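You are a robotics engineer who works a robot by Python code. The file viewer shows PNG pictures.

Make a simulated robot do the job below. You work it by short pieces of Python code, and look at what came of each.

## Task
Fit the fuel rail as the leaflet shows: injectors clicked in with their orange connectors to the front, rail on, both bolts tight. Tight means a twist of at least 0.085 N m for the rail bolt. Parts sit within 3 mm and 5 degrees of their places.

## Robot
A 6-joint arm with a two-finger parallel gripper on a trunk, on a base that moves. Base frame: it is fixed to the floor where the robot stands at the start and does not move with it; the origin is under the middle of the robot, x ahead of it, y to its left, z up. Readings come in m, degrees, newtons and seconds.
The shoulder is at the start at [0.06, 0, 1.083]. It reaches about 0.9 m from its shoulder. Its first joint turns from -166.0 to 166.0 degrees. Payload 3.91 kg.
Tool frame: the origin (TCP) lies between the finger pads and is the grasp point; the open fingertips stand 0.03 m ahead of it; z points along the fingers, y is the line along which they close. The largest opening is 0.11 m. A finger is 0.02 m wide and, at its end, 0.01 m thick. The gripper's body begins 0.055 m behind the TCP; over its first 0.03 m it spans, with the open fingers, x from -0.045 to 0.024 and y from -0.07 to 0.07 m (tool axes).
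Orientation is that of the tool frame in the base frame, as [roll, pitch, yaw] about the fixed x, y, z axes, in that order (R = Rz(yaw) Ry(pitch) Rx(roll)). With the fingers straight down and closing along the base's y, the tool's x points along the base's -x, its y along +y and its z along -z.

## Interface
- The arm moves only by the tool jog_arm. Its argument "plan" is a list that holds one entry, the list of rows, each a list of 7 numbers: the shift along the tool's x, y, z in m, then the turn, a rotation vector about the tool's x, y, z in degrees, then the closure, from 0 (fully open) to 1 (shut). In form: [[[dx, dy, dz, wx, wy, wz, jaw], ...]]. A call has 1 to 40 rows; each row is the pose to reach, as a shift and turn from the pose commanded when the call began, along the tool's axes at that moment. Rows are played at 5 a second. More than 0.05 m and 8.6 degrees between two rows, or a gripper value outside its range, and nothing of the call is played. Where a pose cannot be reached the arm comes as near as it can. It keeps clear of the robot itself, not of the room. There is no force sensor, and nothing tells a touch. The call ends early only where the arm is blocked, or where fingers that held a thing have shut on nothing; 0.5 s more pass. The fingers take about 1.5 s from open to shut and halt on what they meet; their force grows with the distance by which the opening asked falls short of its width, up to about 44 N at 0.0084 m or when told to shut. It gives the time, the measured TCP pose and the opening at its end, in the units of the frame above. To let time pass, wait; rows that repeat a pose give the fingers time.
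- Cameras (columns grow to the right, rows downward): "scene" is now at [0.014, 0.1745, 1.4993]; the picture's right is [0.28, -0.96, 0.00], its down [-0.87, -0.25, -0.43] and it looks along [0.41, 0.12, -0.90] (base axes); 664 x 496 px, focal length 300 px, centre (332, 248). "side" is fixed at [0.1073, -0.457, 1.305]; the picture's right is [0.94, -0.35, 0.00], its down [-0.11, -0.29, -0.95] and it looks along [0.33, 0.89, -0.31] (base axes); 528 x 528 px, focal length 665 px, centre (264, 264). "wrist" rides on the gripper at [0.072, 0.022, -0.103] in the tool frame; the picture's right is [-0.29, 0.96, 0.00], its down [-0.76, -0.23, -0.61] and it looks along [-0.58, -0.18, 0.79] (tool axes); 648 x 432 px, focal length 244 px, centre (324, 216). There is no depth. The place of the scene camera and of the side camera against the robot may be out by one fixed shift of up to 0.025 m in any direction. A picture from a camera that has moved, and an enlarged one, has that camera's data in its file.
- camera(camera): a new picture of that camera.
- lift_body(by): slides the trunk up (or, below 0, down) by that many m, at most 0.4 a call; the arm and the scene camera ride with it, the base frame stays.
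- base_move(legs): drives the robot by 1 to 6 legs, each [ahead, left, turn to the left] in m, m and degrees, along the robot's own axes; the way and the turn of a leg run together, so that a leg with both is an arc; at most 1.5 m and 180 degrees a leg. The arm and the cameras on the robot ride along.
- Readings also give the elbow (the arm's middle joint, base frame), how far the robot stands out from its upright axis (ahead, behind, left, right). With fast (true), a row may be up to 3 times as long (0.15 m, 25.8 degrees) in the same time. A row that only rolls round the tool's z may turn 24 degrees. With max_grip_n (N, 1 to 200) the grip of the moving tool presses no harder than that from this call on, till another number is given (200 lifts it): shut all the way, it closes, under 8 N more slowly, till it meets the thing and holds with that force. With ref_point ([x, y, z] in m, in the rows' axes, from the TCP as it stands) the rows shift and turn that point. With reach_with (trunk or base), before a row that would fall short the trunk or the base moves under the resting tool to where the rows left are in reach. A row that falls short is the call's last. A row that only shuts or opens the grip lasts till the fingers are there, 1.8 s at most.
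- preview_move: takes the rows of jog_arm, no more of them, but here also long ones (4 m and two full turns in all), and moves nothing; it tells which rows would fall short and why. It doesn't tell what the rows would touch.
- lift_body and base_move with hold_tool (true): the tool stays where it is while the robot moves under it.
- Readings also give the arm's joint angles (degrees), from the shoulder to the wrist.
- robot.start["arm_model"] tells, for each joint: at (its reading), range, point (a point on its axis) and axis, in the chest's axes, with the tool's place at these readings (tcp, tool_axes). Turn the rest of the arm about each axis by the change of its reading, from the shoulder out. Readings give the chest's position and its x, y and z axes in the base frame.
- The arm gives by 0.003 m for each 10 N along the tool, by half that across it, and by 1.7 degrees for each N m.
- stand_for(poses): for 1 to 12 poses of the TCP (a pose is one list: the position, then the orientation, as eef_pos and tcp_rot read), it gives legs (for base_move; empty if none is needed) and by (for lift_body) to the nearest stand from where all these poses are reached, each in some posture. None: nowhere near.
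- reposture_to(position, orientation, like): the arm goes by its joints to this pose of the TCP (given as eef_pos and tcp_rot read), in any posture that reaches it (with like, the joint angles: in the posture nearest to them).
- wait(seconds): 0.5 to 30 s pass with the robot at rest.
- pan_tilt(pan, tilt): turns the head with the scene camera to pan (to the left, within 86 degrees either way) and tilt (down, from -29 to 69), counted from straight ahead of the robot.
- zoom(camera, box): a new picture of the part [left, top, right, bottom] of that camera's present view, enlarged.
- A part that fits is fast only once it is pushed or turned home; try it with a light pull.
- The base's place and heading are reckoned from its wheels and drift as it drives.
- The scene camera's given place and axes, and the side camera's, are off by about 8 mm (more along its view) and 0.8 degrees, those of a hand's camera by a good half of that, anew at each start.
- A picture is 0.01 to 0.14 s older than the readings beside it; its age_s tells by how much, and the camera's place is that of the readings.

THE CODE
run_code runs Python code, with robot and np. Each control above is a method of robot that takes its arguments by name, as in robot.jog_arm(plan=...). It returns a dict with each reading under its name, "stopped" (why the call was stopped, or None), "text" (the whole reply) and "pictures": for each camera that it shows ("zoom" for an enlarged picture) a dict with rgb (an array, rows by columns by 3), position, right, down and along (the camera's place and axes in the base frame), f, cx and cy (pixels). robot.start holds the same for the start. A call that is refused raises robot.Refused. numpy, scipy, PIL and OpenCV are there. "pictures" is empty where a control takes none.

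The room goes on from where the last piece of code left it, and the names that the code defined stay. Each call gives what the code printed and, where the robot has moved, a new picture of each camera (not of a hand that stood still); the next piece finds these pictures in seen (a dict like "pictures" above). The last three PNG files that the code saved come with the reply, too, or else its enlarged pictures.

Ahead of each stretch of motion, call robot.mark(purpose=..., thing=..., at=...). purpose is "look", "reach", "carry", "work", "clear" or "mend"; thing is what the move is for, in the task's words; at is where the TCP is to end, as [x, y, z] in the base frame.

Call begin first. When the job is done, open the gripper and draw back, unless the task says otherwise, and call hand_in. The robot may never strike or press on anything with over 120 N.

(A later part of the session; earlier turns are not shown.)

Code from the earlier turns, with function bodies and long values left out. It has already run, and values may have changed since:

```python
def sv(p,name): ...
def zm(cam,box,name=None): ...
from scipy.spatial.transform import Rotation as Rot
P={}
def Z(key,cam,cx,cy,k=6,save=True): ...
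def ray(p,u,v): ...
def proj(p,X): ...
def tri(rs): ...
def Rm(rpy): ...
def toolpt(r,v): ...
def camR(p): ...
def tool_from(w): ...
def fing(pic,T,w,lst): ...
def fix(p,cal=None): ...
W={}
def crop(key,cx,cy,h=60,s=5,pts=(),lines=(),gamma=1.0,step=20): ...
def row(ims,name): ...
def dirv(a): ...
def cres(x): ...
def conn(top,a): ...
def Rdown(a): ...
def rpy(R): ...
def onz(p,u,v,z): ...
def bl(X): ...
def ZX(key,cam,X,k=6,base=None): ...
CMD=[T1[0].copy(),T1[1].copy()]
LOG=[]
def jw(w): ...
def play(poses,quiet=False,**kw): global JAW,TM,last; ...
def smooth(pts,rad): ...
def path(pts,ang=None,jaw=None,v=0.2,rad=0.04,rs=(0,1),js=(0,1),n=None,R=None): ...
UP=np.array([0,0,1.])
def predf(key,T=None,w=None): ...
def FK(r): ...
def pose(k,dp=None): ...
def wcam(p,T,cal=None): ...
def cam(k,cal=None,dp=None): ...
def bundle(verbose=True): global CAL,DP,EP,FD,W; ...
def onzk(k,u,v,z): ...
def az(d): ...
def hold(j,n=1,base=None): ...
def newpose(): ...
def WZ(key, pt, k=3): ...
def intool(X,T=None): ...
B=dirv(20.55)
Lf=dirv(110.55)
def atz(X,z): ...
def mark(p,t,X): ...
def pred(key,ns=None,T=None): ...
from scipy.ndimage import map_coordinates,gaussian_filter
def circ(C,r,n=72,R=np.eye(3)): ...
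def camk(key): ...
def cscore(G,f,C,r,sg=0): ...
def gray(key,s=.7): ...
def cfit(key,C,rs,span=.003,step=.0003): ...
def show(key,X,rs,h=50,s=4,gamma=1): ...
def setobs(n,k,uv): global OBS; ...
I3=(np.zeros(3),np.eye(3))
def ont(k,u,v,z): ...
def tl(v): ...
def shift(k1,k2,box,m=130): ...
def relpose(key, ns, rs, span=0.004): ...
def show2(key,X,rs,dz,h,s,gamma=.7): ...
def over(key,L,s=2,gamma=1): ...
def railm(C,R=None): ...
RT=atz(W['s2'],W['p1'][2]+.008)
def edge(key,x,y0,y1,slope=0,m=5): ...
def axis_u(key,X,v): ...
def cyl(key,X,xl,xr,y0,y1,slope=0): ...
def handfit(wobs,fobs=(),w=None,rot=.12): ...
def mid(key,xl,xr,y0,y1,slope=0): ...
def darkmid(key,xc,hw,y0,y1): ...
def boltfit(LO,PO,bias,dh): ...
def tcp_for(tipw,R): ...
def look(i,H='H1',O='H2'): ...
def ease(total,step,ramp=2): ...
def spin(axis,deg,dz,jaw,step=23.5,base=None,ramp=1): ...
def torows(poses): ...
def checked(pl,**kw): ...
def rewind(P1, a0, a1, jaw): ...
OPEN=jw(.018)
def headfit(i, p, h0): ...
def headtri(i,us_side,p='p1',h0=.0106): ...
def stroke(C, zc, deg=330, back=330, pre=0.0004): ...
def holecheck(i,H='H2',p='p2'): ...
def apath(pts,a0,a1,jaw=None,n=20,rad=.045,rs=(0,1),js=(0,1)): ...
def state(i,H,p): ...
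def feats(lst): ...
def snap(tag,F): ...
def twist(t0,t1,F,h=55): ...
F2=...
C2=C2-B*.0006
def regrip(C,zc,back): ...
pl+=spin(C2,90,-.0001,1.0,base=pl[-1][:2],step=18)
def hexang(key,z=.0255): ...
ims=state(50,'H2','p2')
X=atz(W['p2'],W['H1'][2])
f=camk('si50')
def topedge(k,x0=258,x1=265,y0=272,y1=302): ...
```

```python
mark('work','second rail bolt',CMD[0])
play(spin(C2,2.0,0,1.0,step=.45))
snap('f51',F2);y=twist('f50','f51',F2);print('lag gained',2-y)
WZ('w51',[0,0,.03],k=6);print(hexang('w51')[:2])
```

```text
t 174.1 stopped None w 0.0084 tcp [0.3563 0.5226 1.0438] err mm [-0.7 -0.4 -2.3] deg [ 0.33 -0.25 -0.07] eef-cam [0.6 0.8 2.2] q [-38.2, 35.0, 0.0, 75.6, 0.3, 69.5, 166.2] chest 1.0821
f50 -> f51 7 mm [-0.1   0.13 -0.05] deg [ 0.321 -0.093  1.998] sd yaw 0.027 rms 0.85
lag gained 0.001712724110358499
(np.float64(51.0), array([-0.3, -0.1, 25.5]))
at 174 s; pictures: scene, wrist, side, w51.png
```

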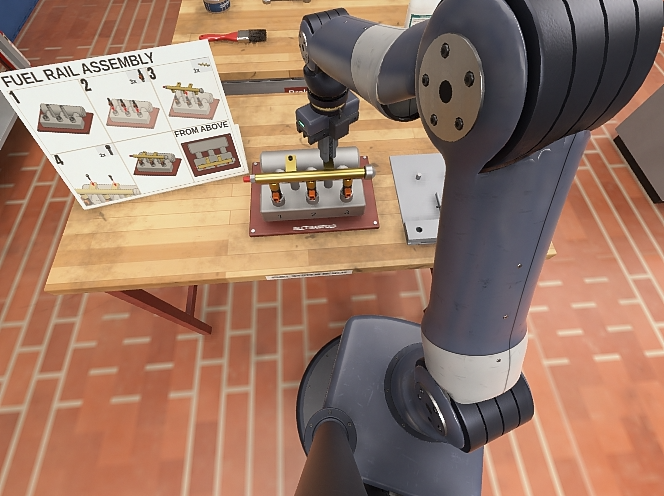

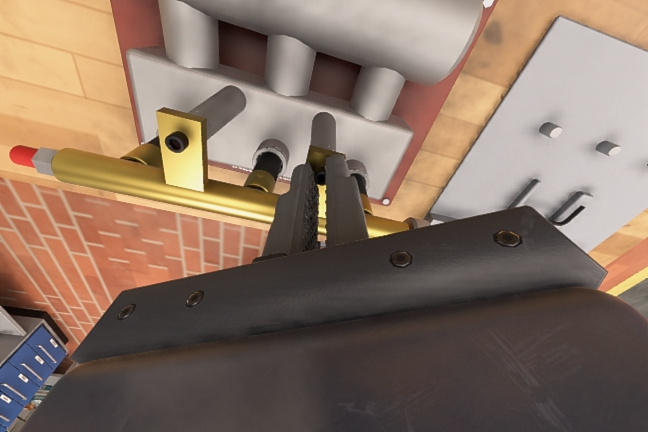

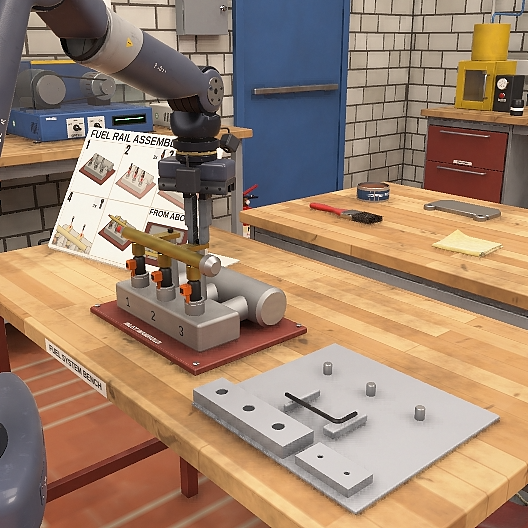

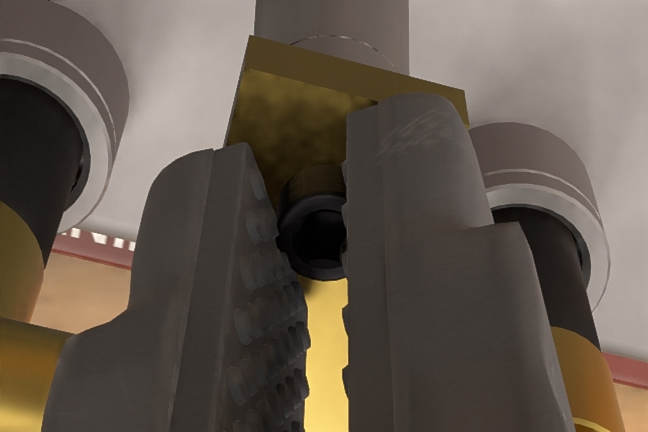

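```python
mark('clear','second rail bolt',CMD[0])
play(hold(OPEN))
snap('f52',F2);y=twist('f51','f52',F2);print('torque about',y/1.7)
WZ('w52',[0,0,.03],k=6);print(hexang('w52')[:2]);ZX('si52','side',W['H2']+UP*.015)
for l in LOG[-22:]: print(round(az(l[1][:,0]),1),np.degrees(Rot.from_matrix(l[1].T@l[2][1]).as_rotvec())[2].round(2),round((180-l[5][0]-l[5][6]-az(l[1][:,0])+180)%360-180,2),l[5][4],l[6])
```

```text
t 174.9 stopped None w 0.0186 tcp [0.3565 0.5225 1.0435] err mm [-0.6 -0.6 -2.6] deg [ 0.29 -0.32  0.  ] eef-cam [0.5 0.6 2.2] q [-38.3, 35.1, 0.0, 75.6, 0.3, 69.5, 166.3] chest 1.0822
f51 -> f52 8 mm [-0.03  0.14  0.04] deg [-0.068 -0.067  0.166] sd yaw 0.007 rms 0.19
torque about 0.09793305283829935
(np.float64(50.0), array([-0.2, -0.3, 25.5]))
65.0 0.02 0.77 4.3 0.0087
32.0 -0.08 -0.1 0.0 0.0182
62.0 0.11 -0.3 0.3 0.0087
62.0 -0.15 -0.1 0.0 0.0082
62.0 0.37 -0.6 -0.1 0.0087
62.0 -0.01 -0.2 0.0 0.0083
62.0 0.03 -0.4 -0.2 0.0245
322.0 -0.2 0.0 0.0 0.0245
322.0 -0.11 -0.1 0.0 0.0245
322.0 -0.21 0.0 0.1 0.0087
24.0 -0.0 -0.1 0.3 0.0086
24.0 -0.02 -0.1 0.3 0.0085
54.0 -0.12 -0.1 0.2 0.0086
54.0 0.0 -0.2 0.3 0.0086
54.0 0.18 -0.4 0.4 0.0084
54.0 -0.16 -0.0 0.3 0.0086
54.0 0.11 -0.3 0.1 0.0085
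174.0 0.19 -0.3 0.2 0.0085
129.0 0.32 -0.4 0.0 0.0085
54.0 -0.15 -0.0 0.1 0.008
52.0 -0.07 -0.0 0.3 0.0084
52.0 0.0 -0.0 0.3 0.0186
at 175 s; pictures: scene, wrist, side, w52.png, si52.png
```

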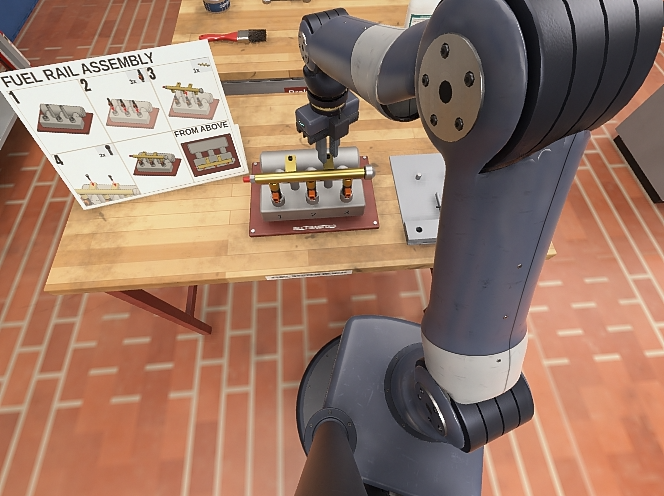

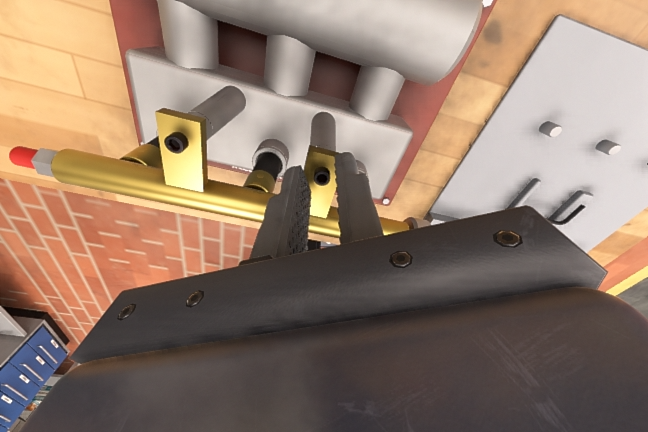

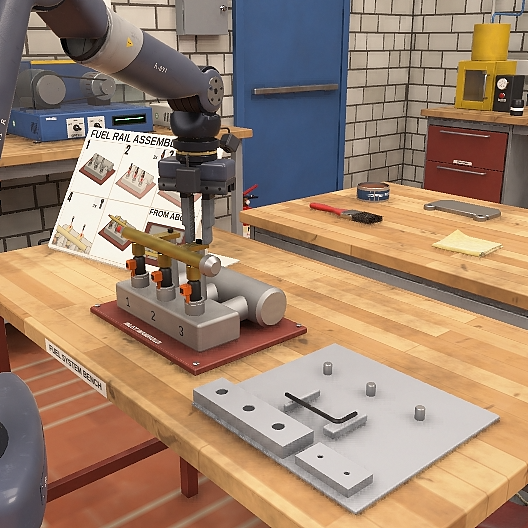

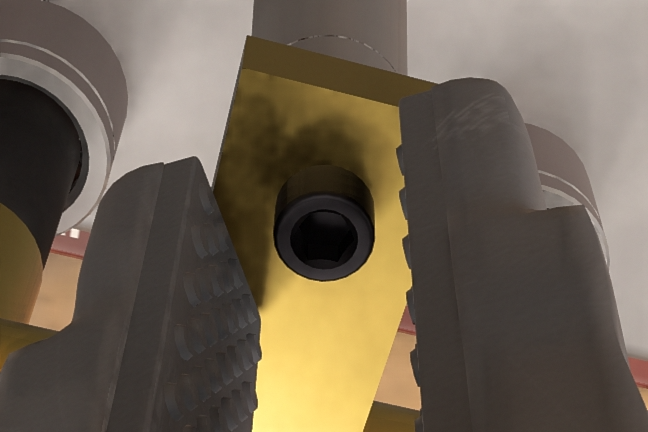

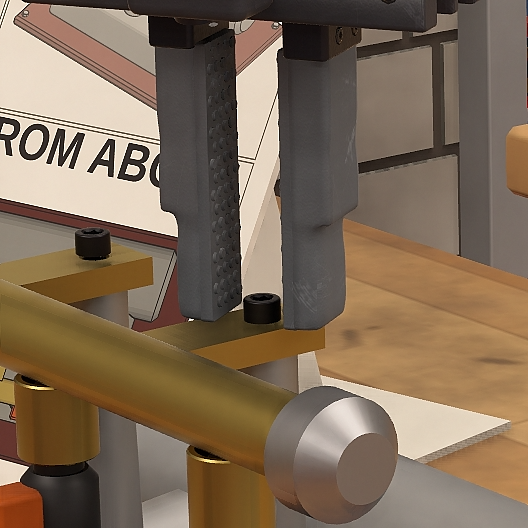

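```python
C1=atz(W['p1']-B*.0008-Lf*.0005,W['H1'][2]);g=atz(C1,1.0478)
mark('reach','first rail bolt',g)
checked(apath([atz(CMD[0],1.072),atz(g,1.072),g],52,392,n=18,rad=.02),fast=True)
look(53);pred('si53',['H1']);pred('sc53',['H1'])
Xh=atz(W['p1'],W['H1'][2]+.0069)
Xw,uw=cfit('w53',Xh,[(.0032,0),(.005,-.0005)],span=.003,step=.0002);print(uw,intool(Xw)*1e3)
```

```text
max step 23.552812071330603
t 178.9 stopped None w 0.0186 tcp [0.3283 0.5963 1.0474] err mm [ 0.2 -1.5 -0.4] deg [-0.19 -0.22 -0.22] eef-cam [-0.7  1.9  0.8] q [-46.8, 39.2, 0.0, 68.4, 0.0, 72.6, -165.2] chest 1.0822
si53 {'H1': (269.0, 316.8)}
  fingers {(1, 1): (316.6, 308.1), (-1, 1): (267.1, 323.0), (1, -1): (265.2, 296.2), (-1, -1): (215.5, 310.8)}
sc53 {'H1': (222.7, 251.4)}
  fingers {(1, 1): (243.5, 222.4), (-1, 1): (255.7, 263.3), (1, -1): (188.0, 234.2), (-1, -1): (199.6, 275.3)}
[320.95987337 231.09411863] [ 0.80555766 -0.28114845 25.34533412]
at 179 s; pictures: scene, wrist, side, si53.png, sc53.png, a.png
```

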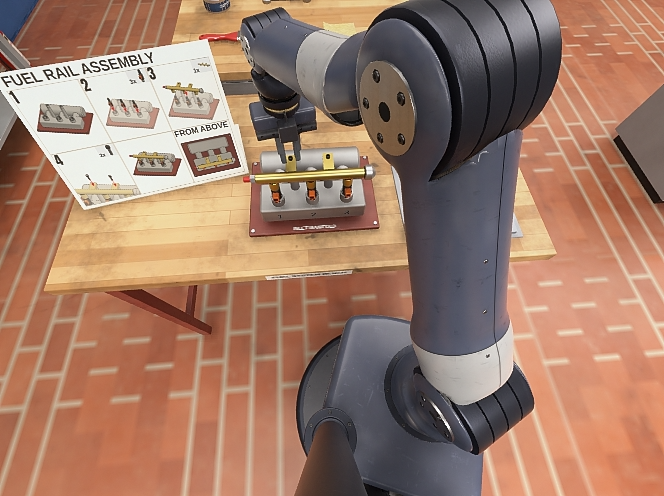

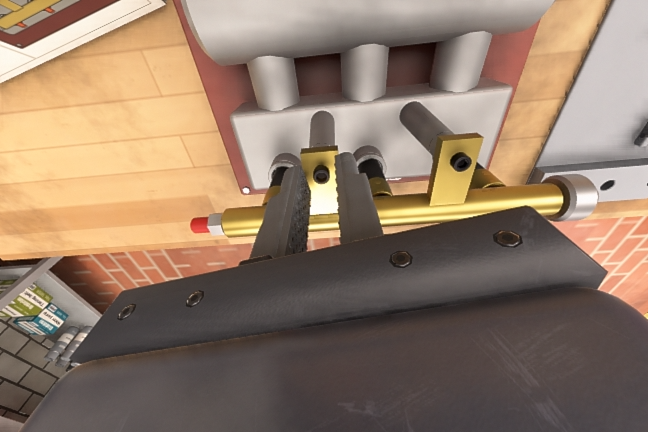

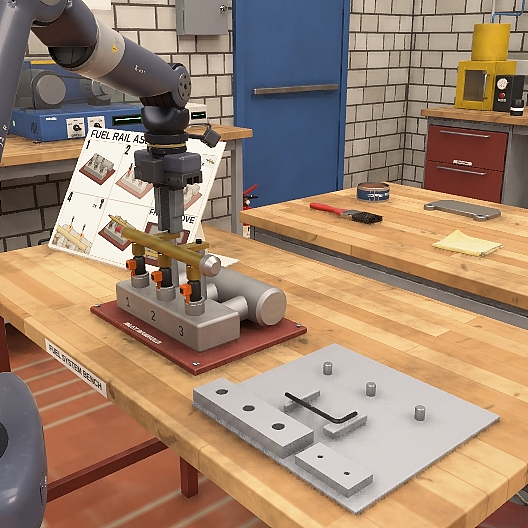

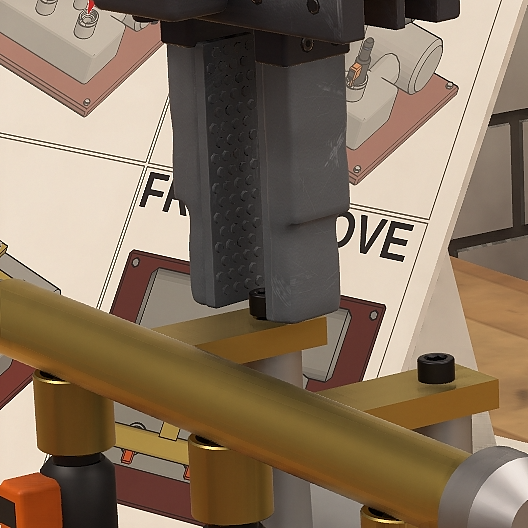

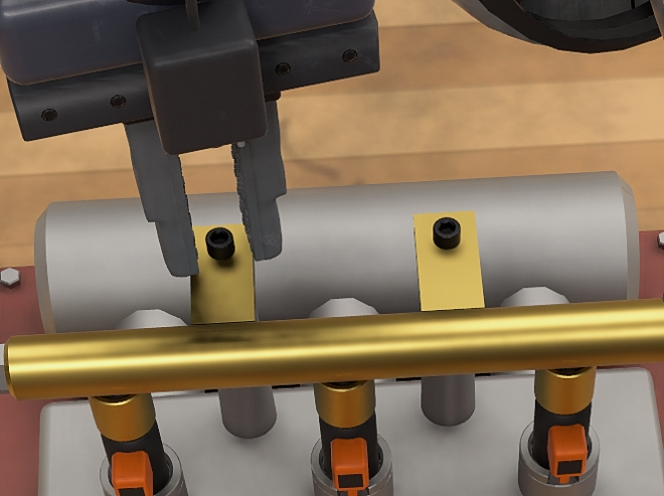

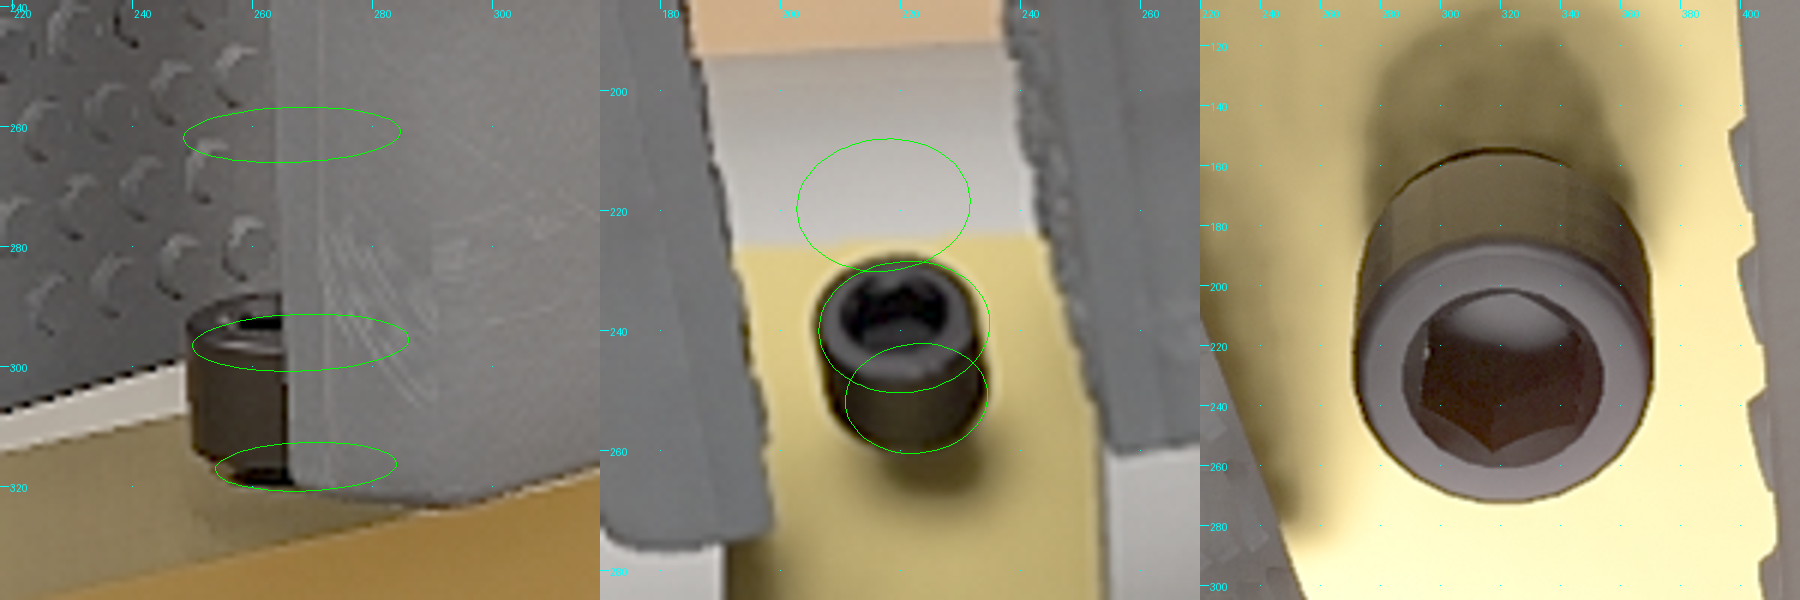

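```python
g=tl([.0003,-.0004,0]);C1=atz(g,W['H1'][2])
mark('work','first rail bolt',g)
play([(g,CMD[1].copy(),OPEN),(g,CMD[1].copy(),1.0)])
F1=feats([(200,225,1.012),(460,161,1.021),(246,190,.868),(607,184,.883),(480,137,1.015),(578,197,1.015),(233,112,.92)])
look(54);snap('f54',F1);print(hexang('w54')[:2])
play(path([g-UP*.008],n=4))
look(55);snap('f55',F1);twist('f54','f55',F1);print(hexang('w55')[:2],'finger',shift('si54','si55',(275,200,335,305),12),'head in hand',shift('w54','w55',(280,190,342,280),20))
```

```text
t 179.6 stopped None w 0.0087 tcp [0.3283 0.5965 1.0476] err mm [ 0.1 -1.8 -0.2] deg [-0.31 -0.3  -0.11] eef-cam [-0.7  1.8  0.8] q [-46.9, 39.3, 0.0, 68.3, -0.1, 72.8, -165.0] chest 1.0822
(np.float64(27.0), array([ 0.7,  0.1, 25.5]))
t 180.6 stopped None w 0.0087 tcp [0.3273 0.5964 1.048 ] err mm [-0.9 -2.   8.2] deg [-0.32  0.03 -0.24] eef-cam [0.2 1.8 0.4] q [-47.0, 39.2, 0.0, 68.4, -0.2, 72.3, -164.9] chest 1.0818
f54 -> f55 7 mm [-0.11 -0.02  0.03] deg [0.    0.276 0.038] sd yaw 0.007 rms 0.05
(np.float64(29.0), array([ 0.7,  0.1, 25.5])) finger [-0.17 -0.04  0.96] head in hand [0.99 0.11 0.99]
at 181 s; pictures: scene, wrist, side, si55.png, sc55.png, a.png
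```

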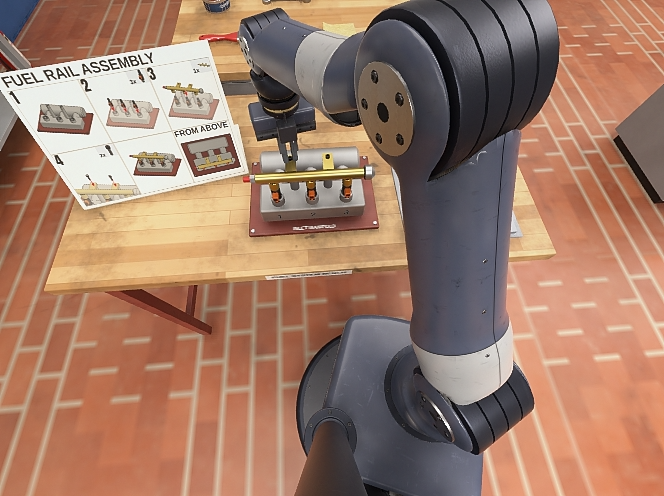

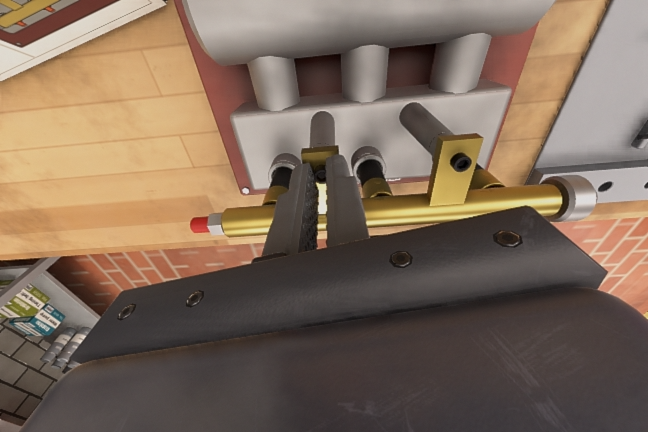

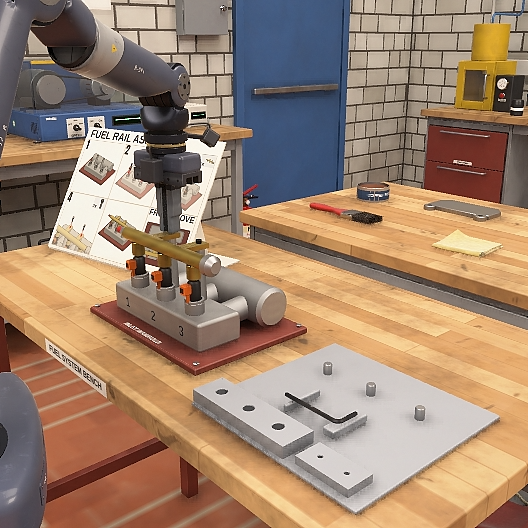

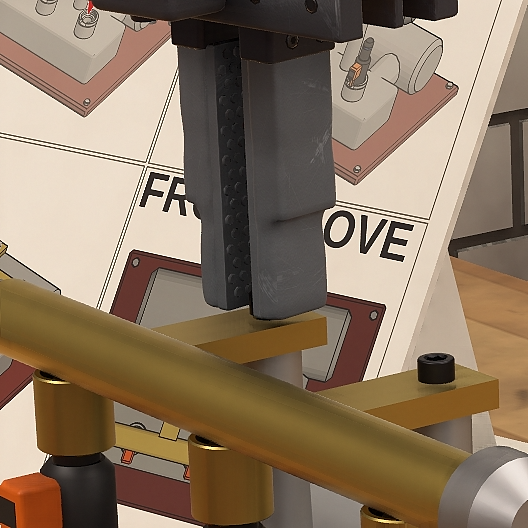

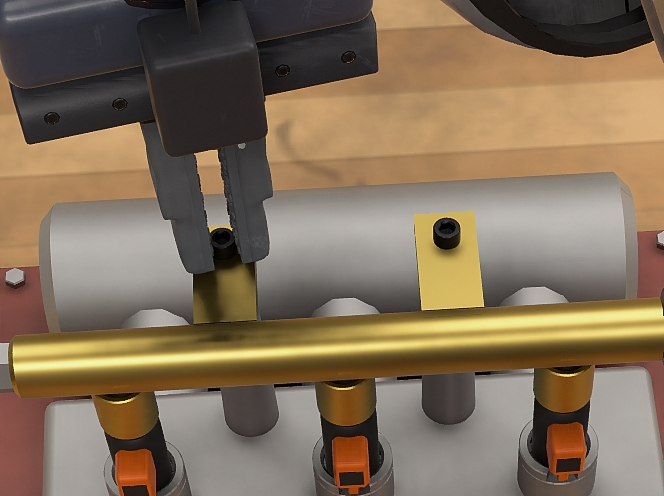

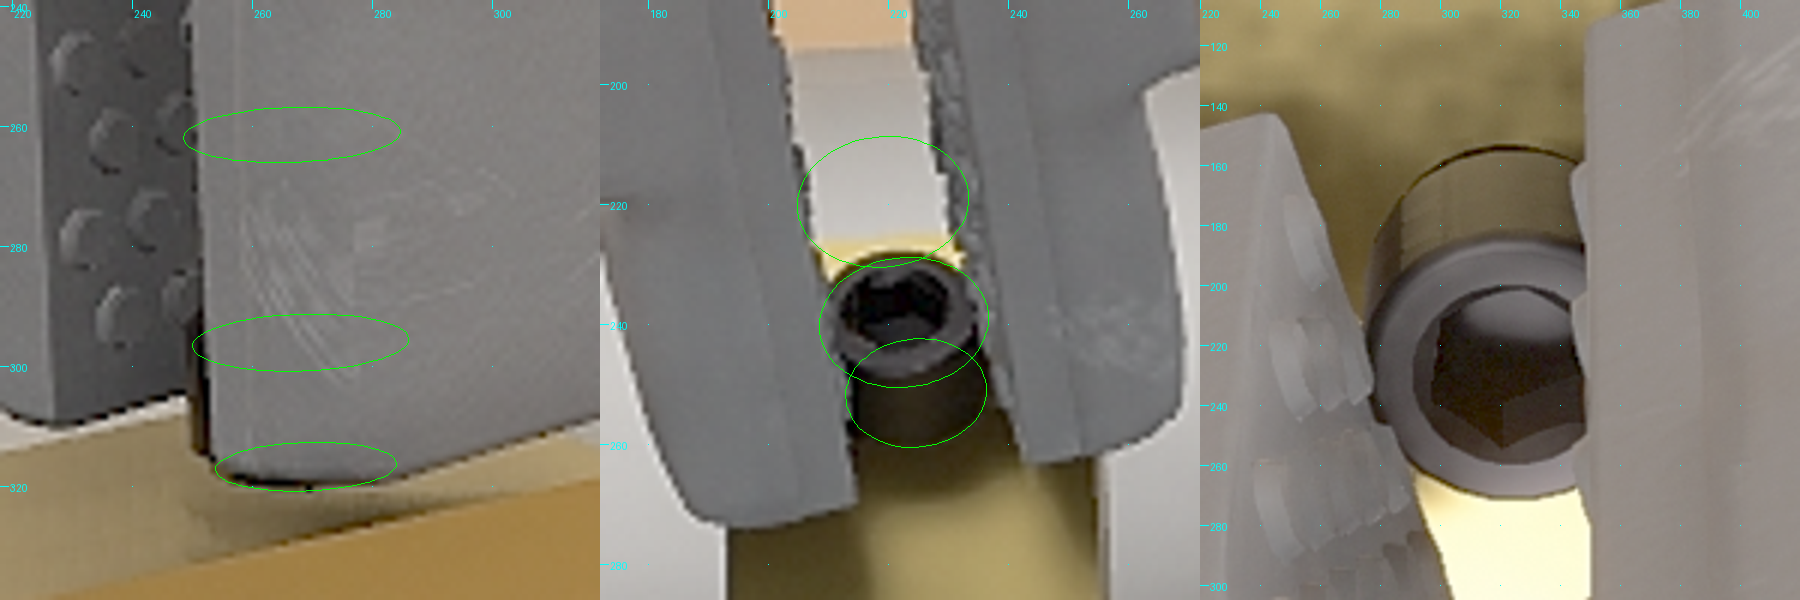

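```python
mark('work','first rail bolt',atz(C1,1.0462))
pl=path([atz(C1,1.0472)],n=2);pl+=spin(C1,330,-.0009,1.0,base=pl[-1][:2]);checked(pl,fast=True)
ims=state(56,'H1','p1')
pl=regrip(C1,1.0465,215);pl+=spin(C1,215,-.0004,1.0,base=pl[-1][:2],step=18,ramp=2);checked(pl,fast=True)
ims+=state(57,'H1','p1');row(ims,'a.png')
print('expected without slip',(hexang('w56')[0]+215)%60)
```

```text
t 184.6 stopped None w 0.0086 tcp [0.3289 0.5969 1.0467] err mm [ 0.7 -1.4  0.4] deg [ 0.06 -0.66  0.04] eef-cam [ 0.2  0.9 -0.6] q [-46.8, 39.5, 0.0, 68.1, 0.0, 72.9, 165.1] chest 1.0834
hex 22.0 [ 0.7 -0.  25.5]
t 190.8 stopped None w 0.0083 tcp [0.3287 0.5979 1.0461] err mm [ 0.5 -0.5  0. ] deg [-0.13 -0.04  0.09] eef-cam [1.2 0.8 0.9] q [-46.9, 39.3, 0.0, 68.3, 0.0, 72.4, 165.2] chest 1.0834
hex 33.0 [-0.5  0.3 25.5]
expected without slip 57.0
at 191 s; pictures: scene, wrist, side, si57.png, sc57.png, a.png
```

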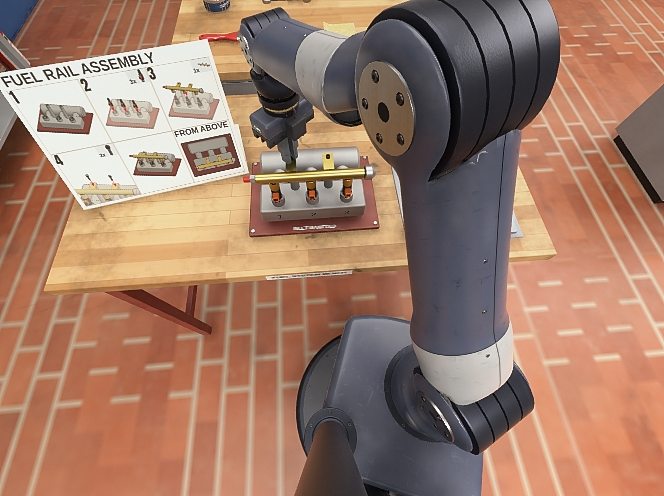

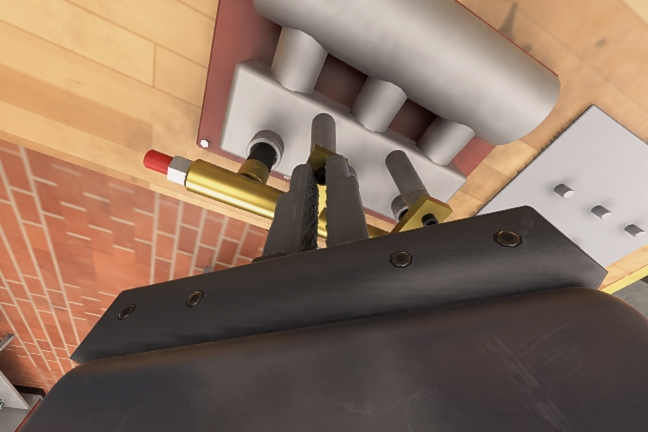

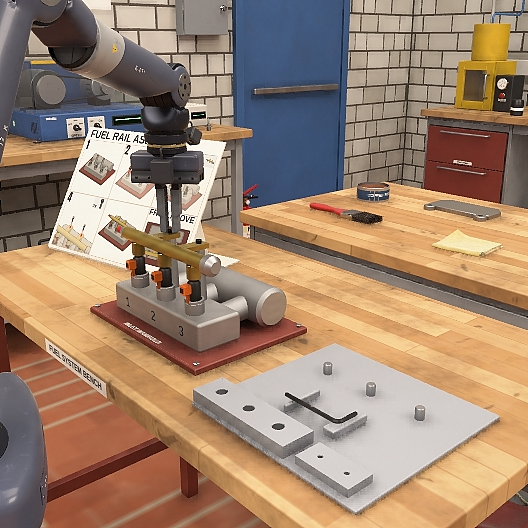

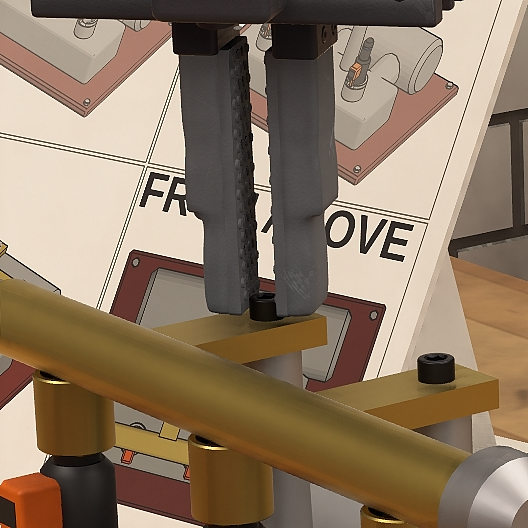

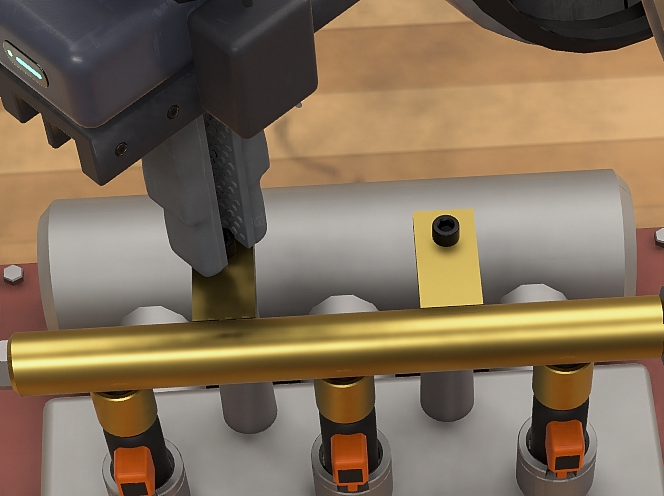

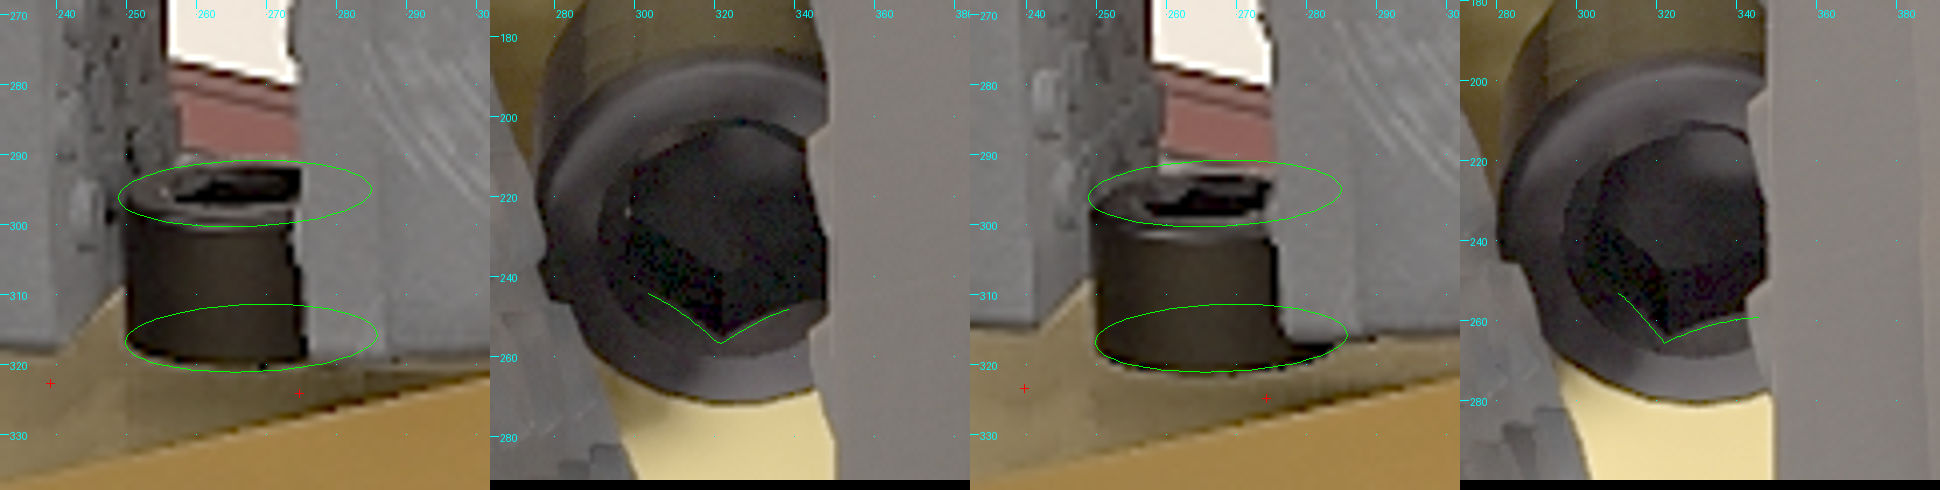

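```python
F3=feats([(165,165,1.012),(205,143,.868),(564,191,.878),(602,211,.878),(428,200,1.015),(592,105,.864),(243,62,.92),(430,219,1.021)])
snap('f57',F3)
mark('clear','first rail bolt',CMD[0])
play(hold(jw(.024)))
snap('f58',F3);y=twist('f57','f58',F3[:7]);print('torque about',y/1.7)
look(58);print(hexang('w58',.027)[:2])
f=camk('si58');row([crop('si58',*proj(f,atz(W[p],1.0195)),h=30,s=9,gamma=.6,lines=[proj(f,circ(atz(W[p],1.0156+z),.005)) for z in(0,.006)],step=10) for p in('p1','p2')],'a.png')
```

```text
t 191.3 stopped None w 0.0244 tcp [0.3271 0.5975 1.0462] err mm [-1.1 -0.9  0.1] deg [-0.14 -0.15  0.07] eef-cam [ 0.1  1.2 -0.5] q [-46.9, 39.2, 0.0, 68.6, 0.0, 72.2, 165.3] chest 1.0833
f57 -> f58 7 mm [-0.89 -1.07  0.81] deg [-0.019 -0.034  0.661] sd yaw 0.006 rms 0.21
torque about 0.38873533758493484
(np.float64(55.0), array([-0.9,  0.6, 27. ]))
at 191 s; pictures: scene, wrist, side, si58.png, sc58.png, a.png
```

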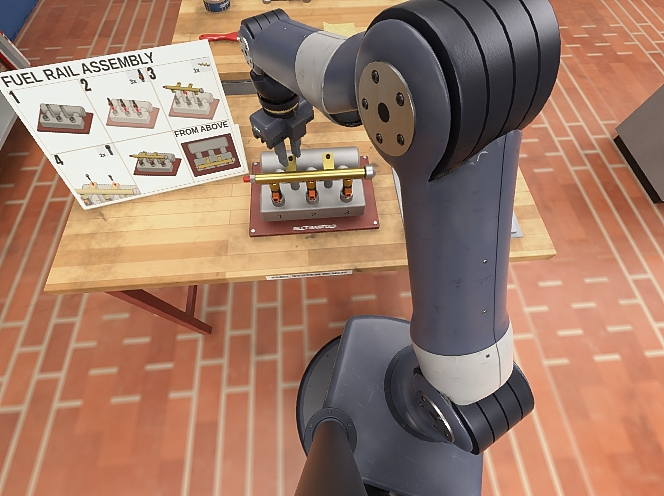

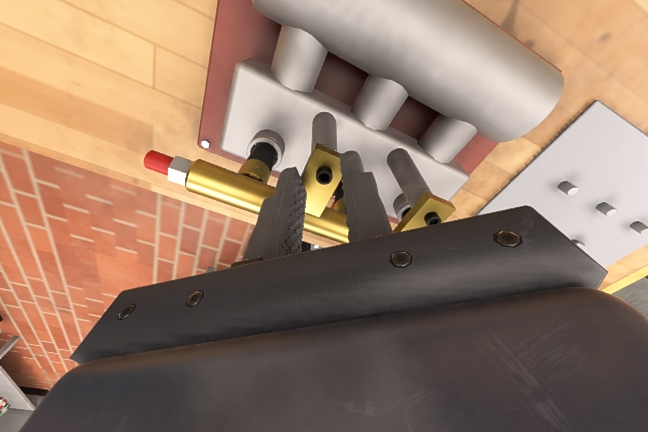

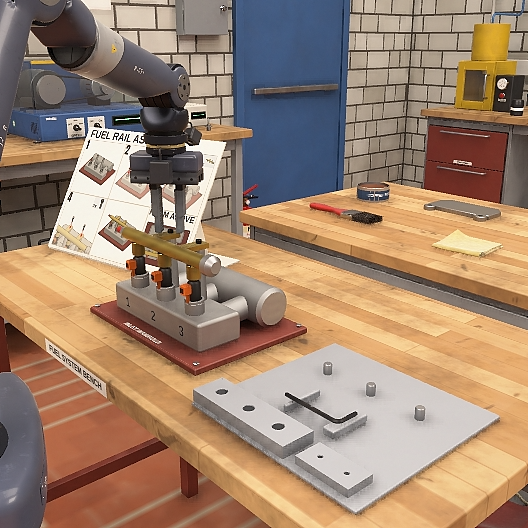

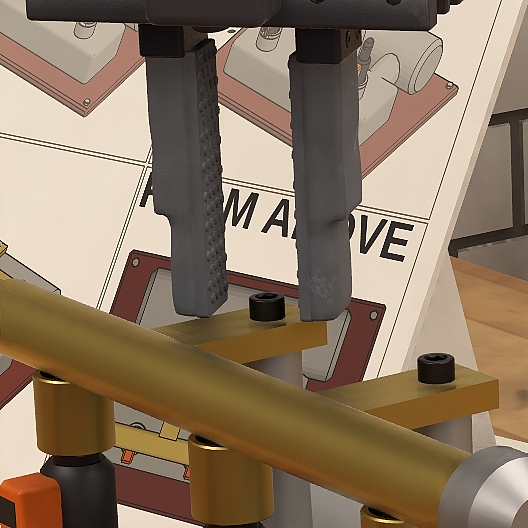

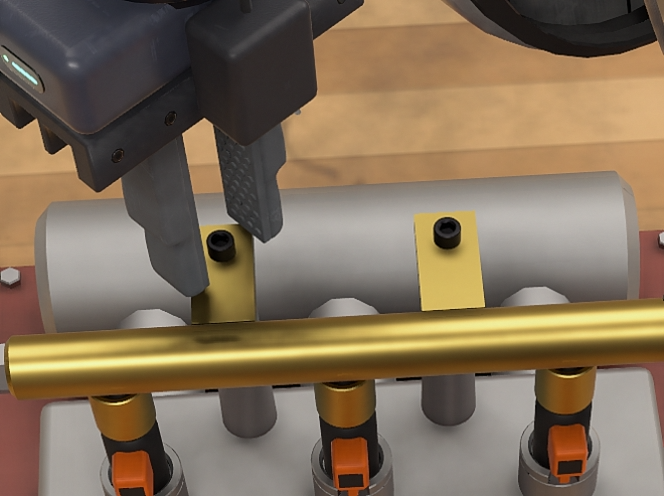

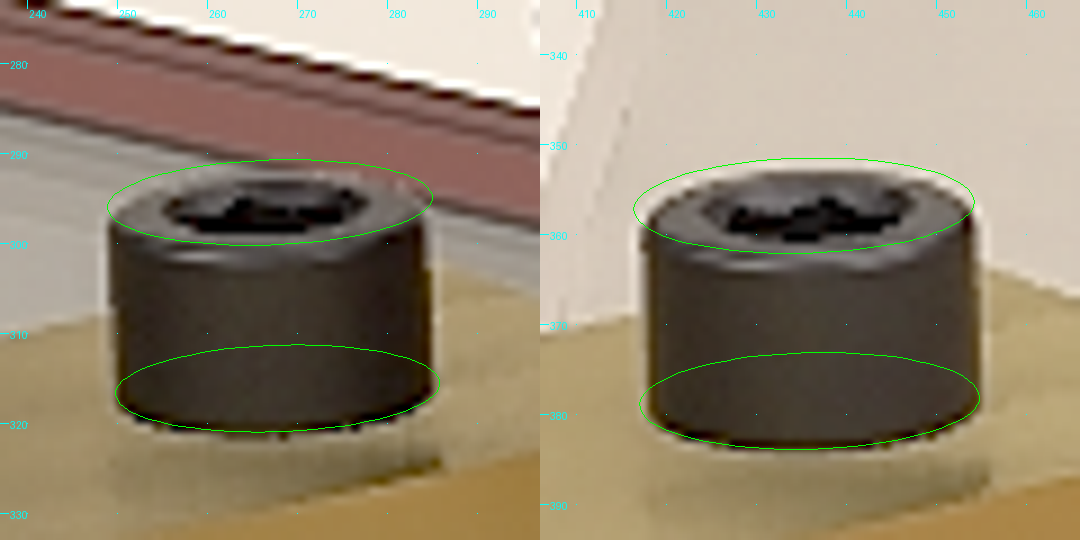

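```python
E=atz(CMD[0]-Lf*.14-B*.04,1.2)
mark('clear','fuel rail',E)
checked(path([atz(CMD[0],1.14),E],jaw=0.0,js=(.2,1),v=.2,rad=.05))
ZX('si60','side',RT-UP*.025+B*.008,k=4.5);ZX('sc60','scene',RT-UP*.02,k=4.6);ZX('si61','side',W['s1']+UP*.025);ZX('si62','side',W['s3']+UP*.03)
print('inj1',shift('si16','si61',(190,272,242,322),20),'inj2',shift('si11','si61',(345,342,398,395),20),'inj3',shift('si21','si62',(183,292,245,355),20))
ZX('si63','side',W['H1']+UP*.015);print('bolts',shift('si58','si63',(246,290,288,324),6),shift('si53','si63',(414,350,458,388),6))
row([crop('w57',328,236,h=60,s=4,gamma=.45),crop('w58',337,238,h=60,s=4,gamma=.45)],'a.png');sv(P['si60'],'b.png');sv(P['sc60'],'c.png')
```

```text
t 193.7 stopped None w 0.1098 tcp [0.3394 0.453  1.1998] err mm [-0.4 -0.2 -0.2] deg [ 0.1  -0.07  0.14] eef-cam [2. 0. 1.] q [-32.5, 20.1, 0.0, 69.8, 0.2, 90.2, 150.8] chest 1.0834
inj1 [-0.03 -0.02  0.97] inj2 [-0.04 -0.03  0.97] inj3 [0.05 0.07 0.92]
bolts [-0.04  0.04  0.98] [-0.   -0.03  1.  ]
at 194 s; pictures: scene, wrist, side, a.png, b.png, c.png
```

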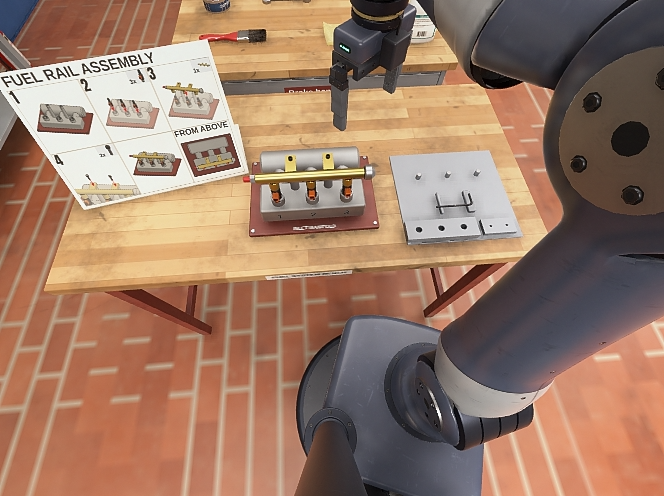

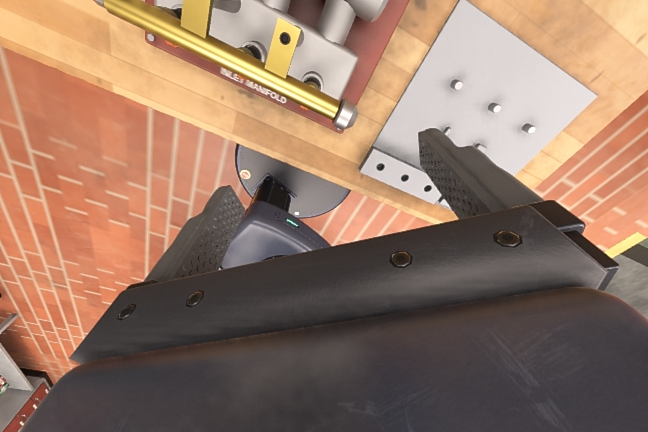

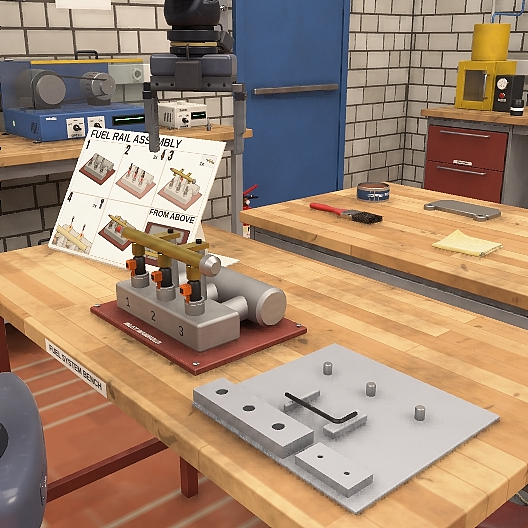

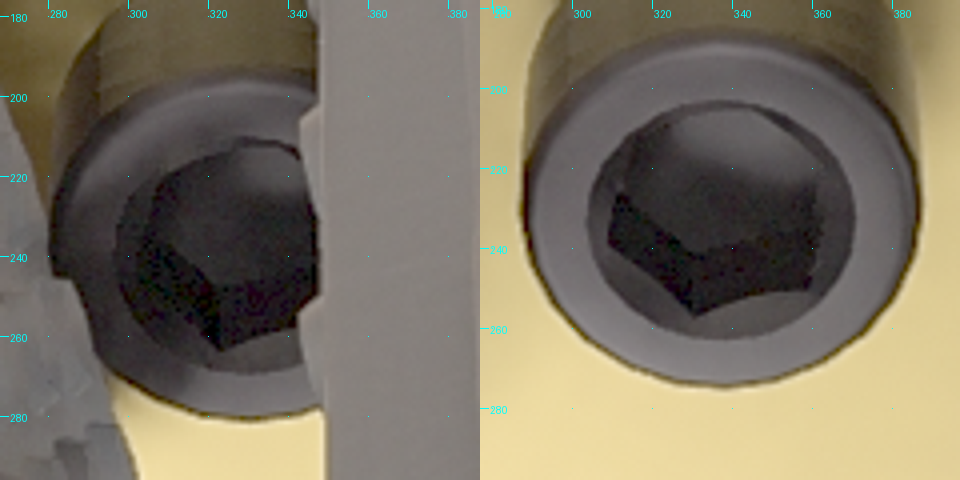

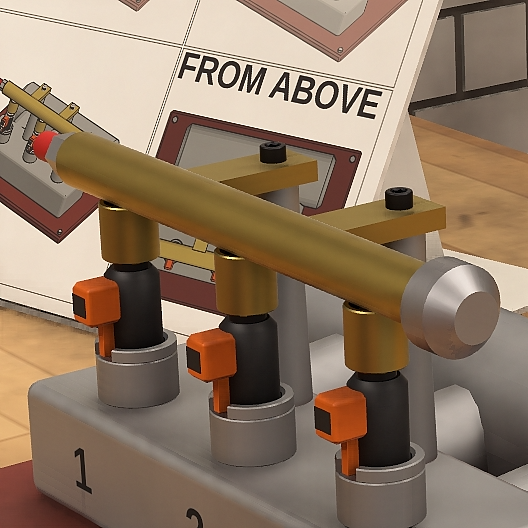

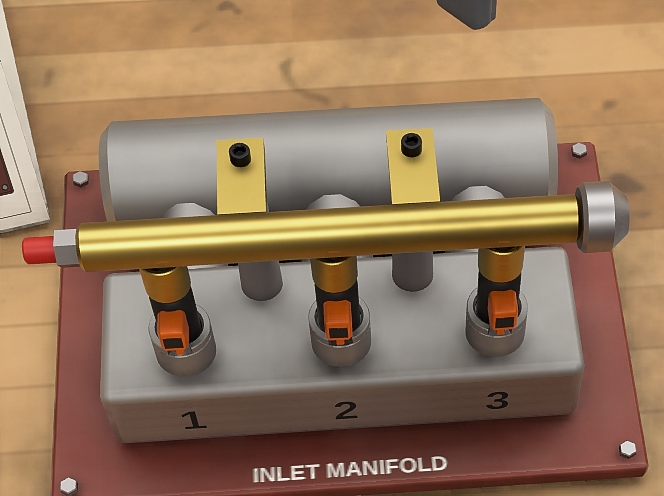

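Request:
hand_in()

```text
Handed in.
```

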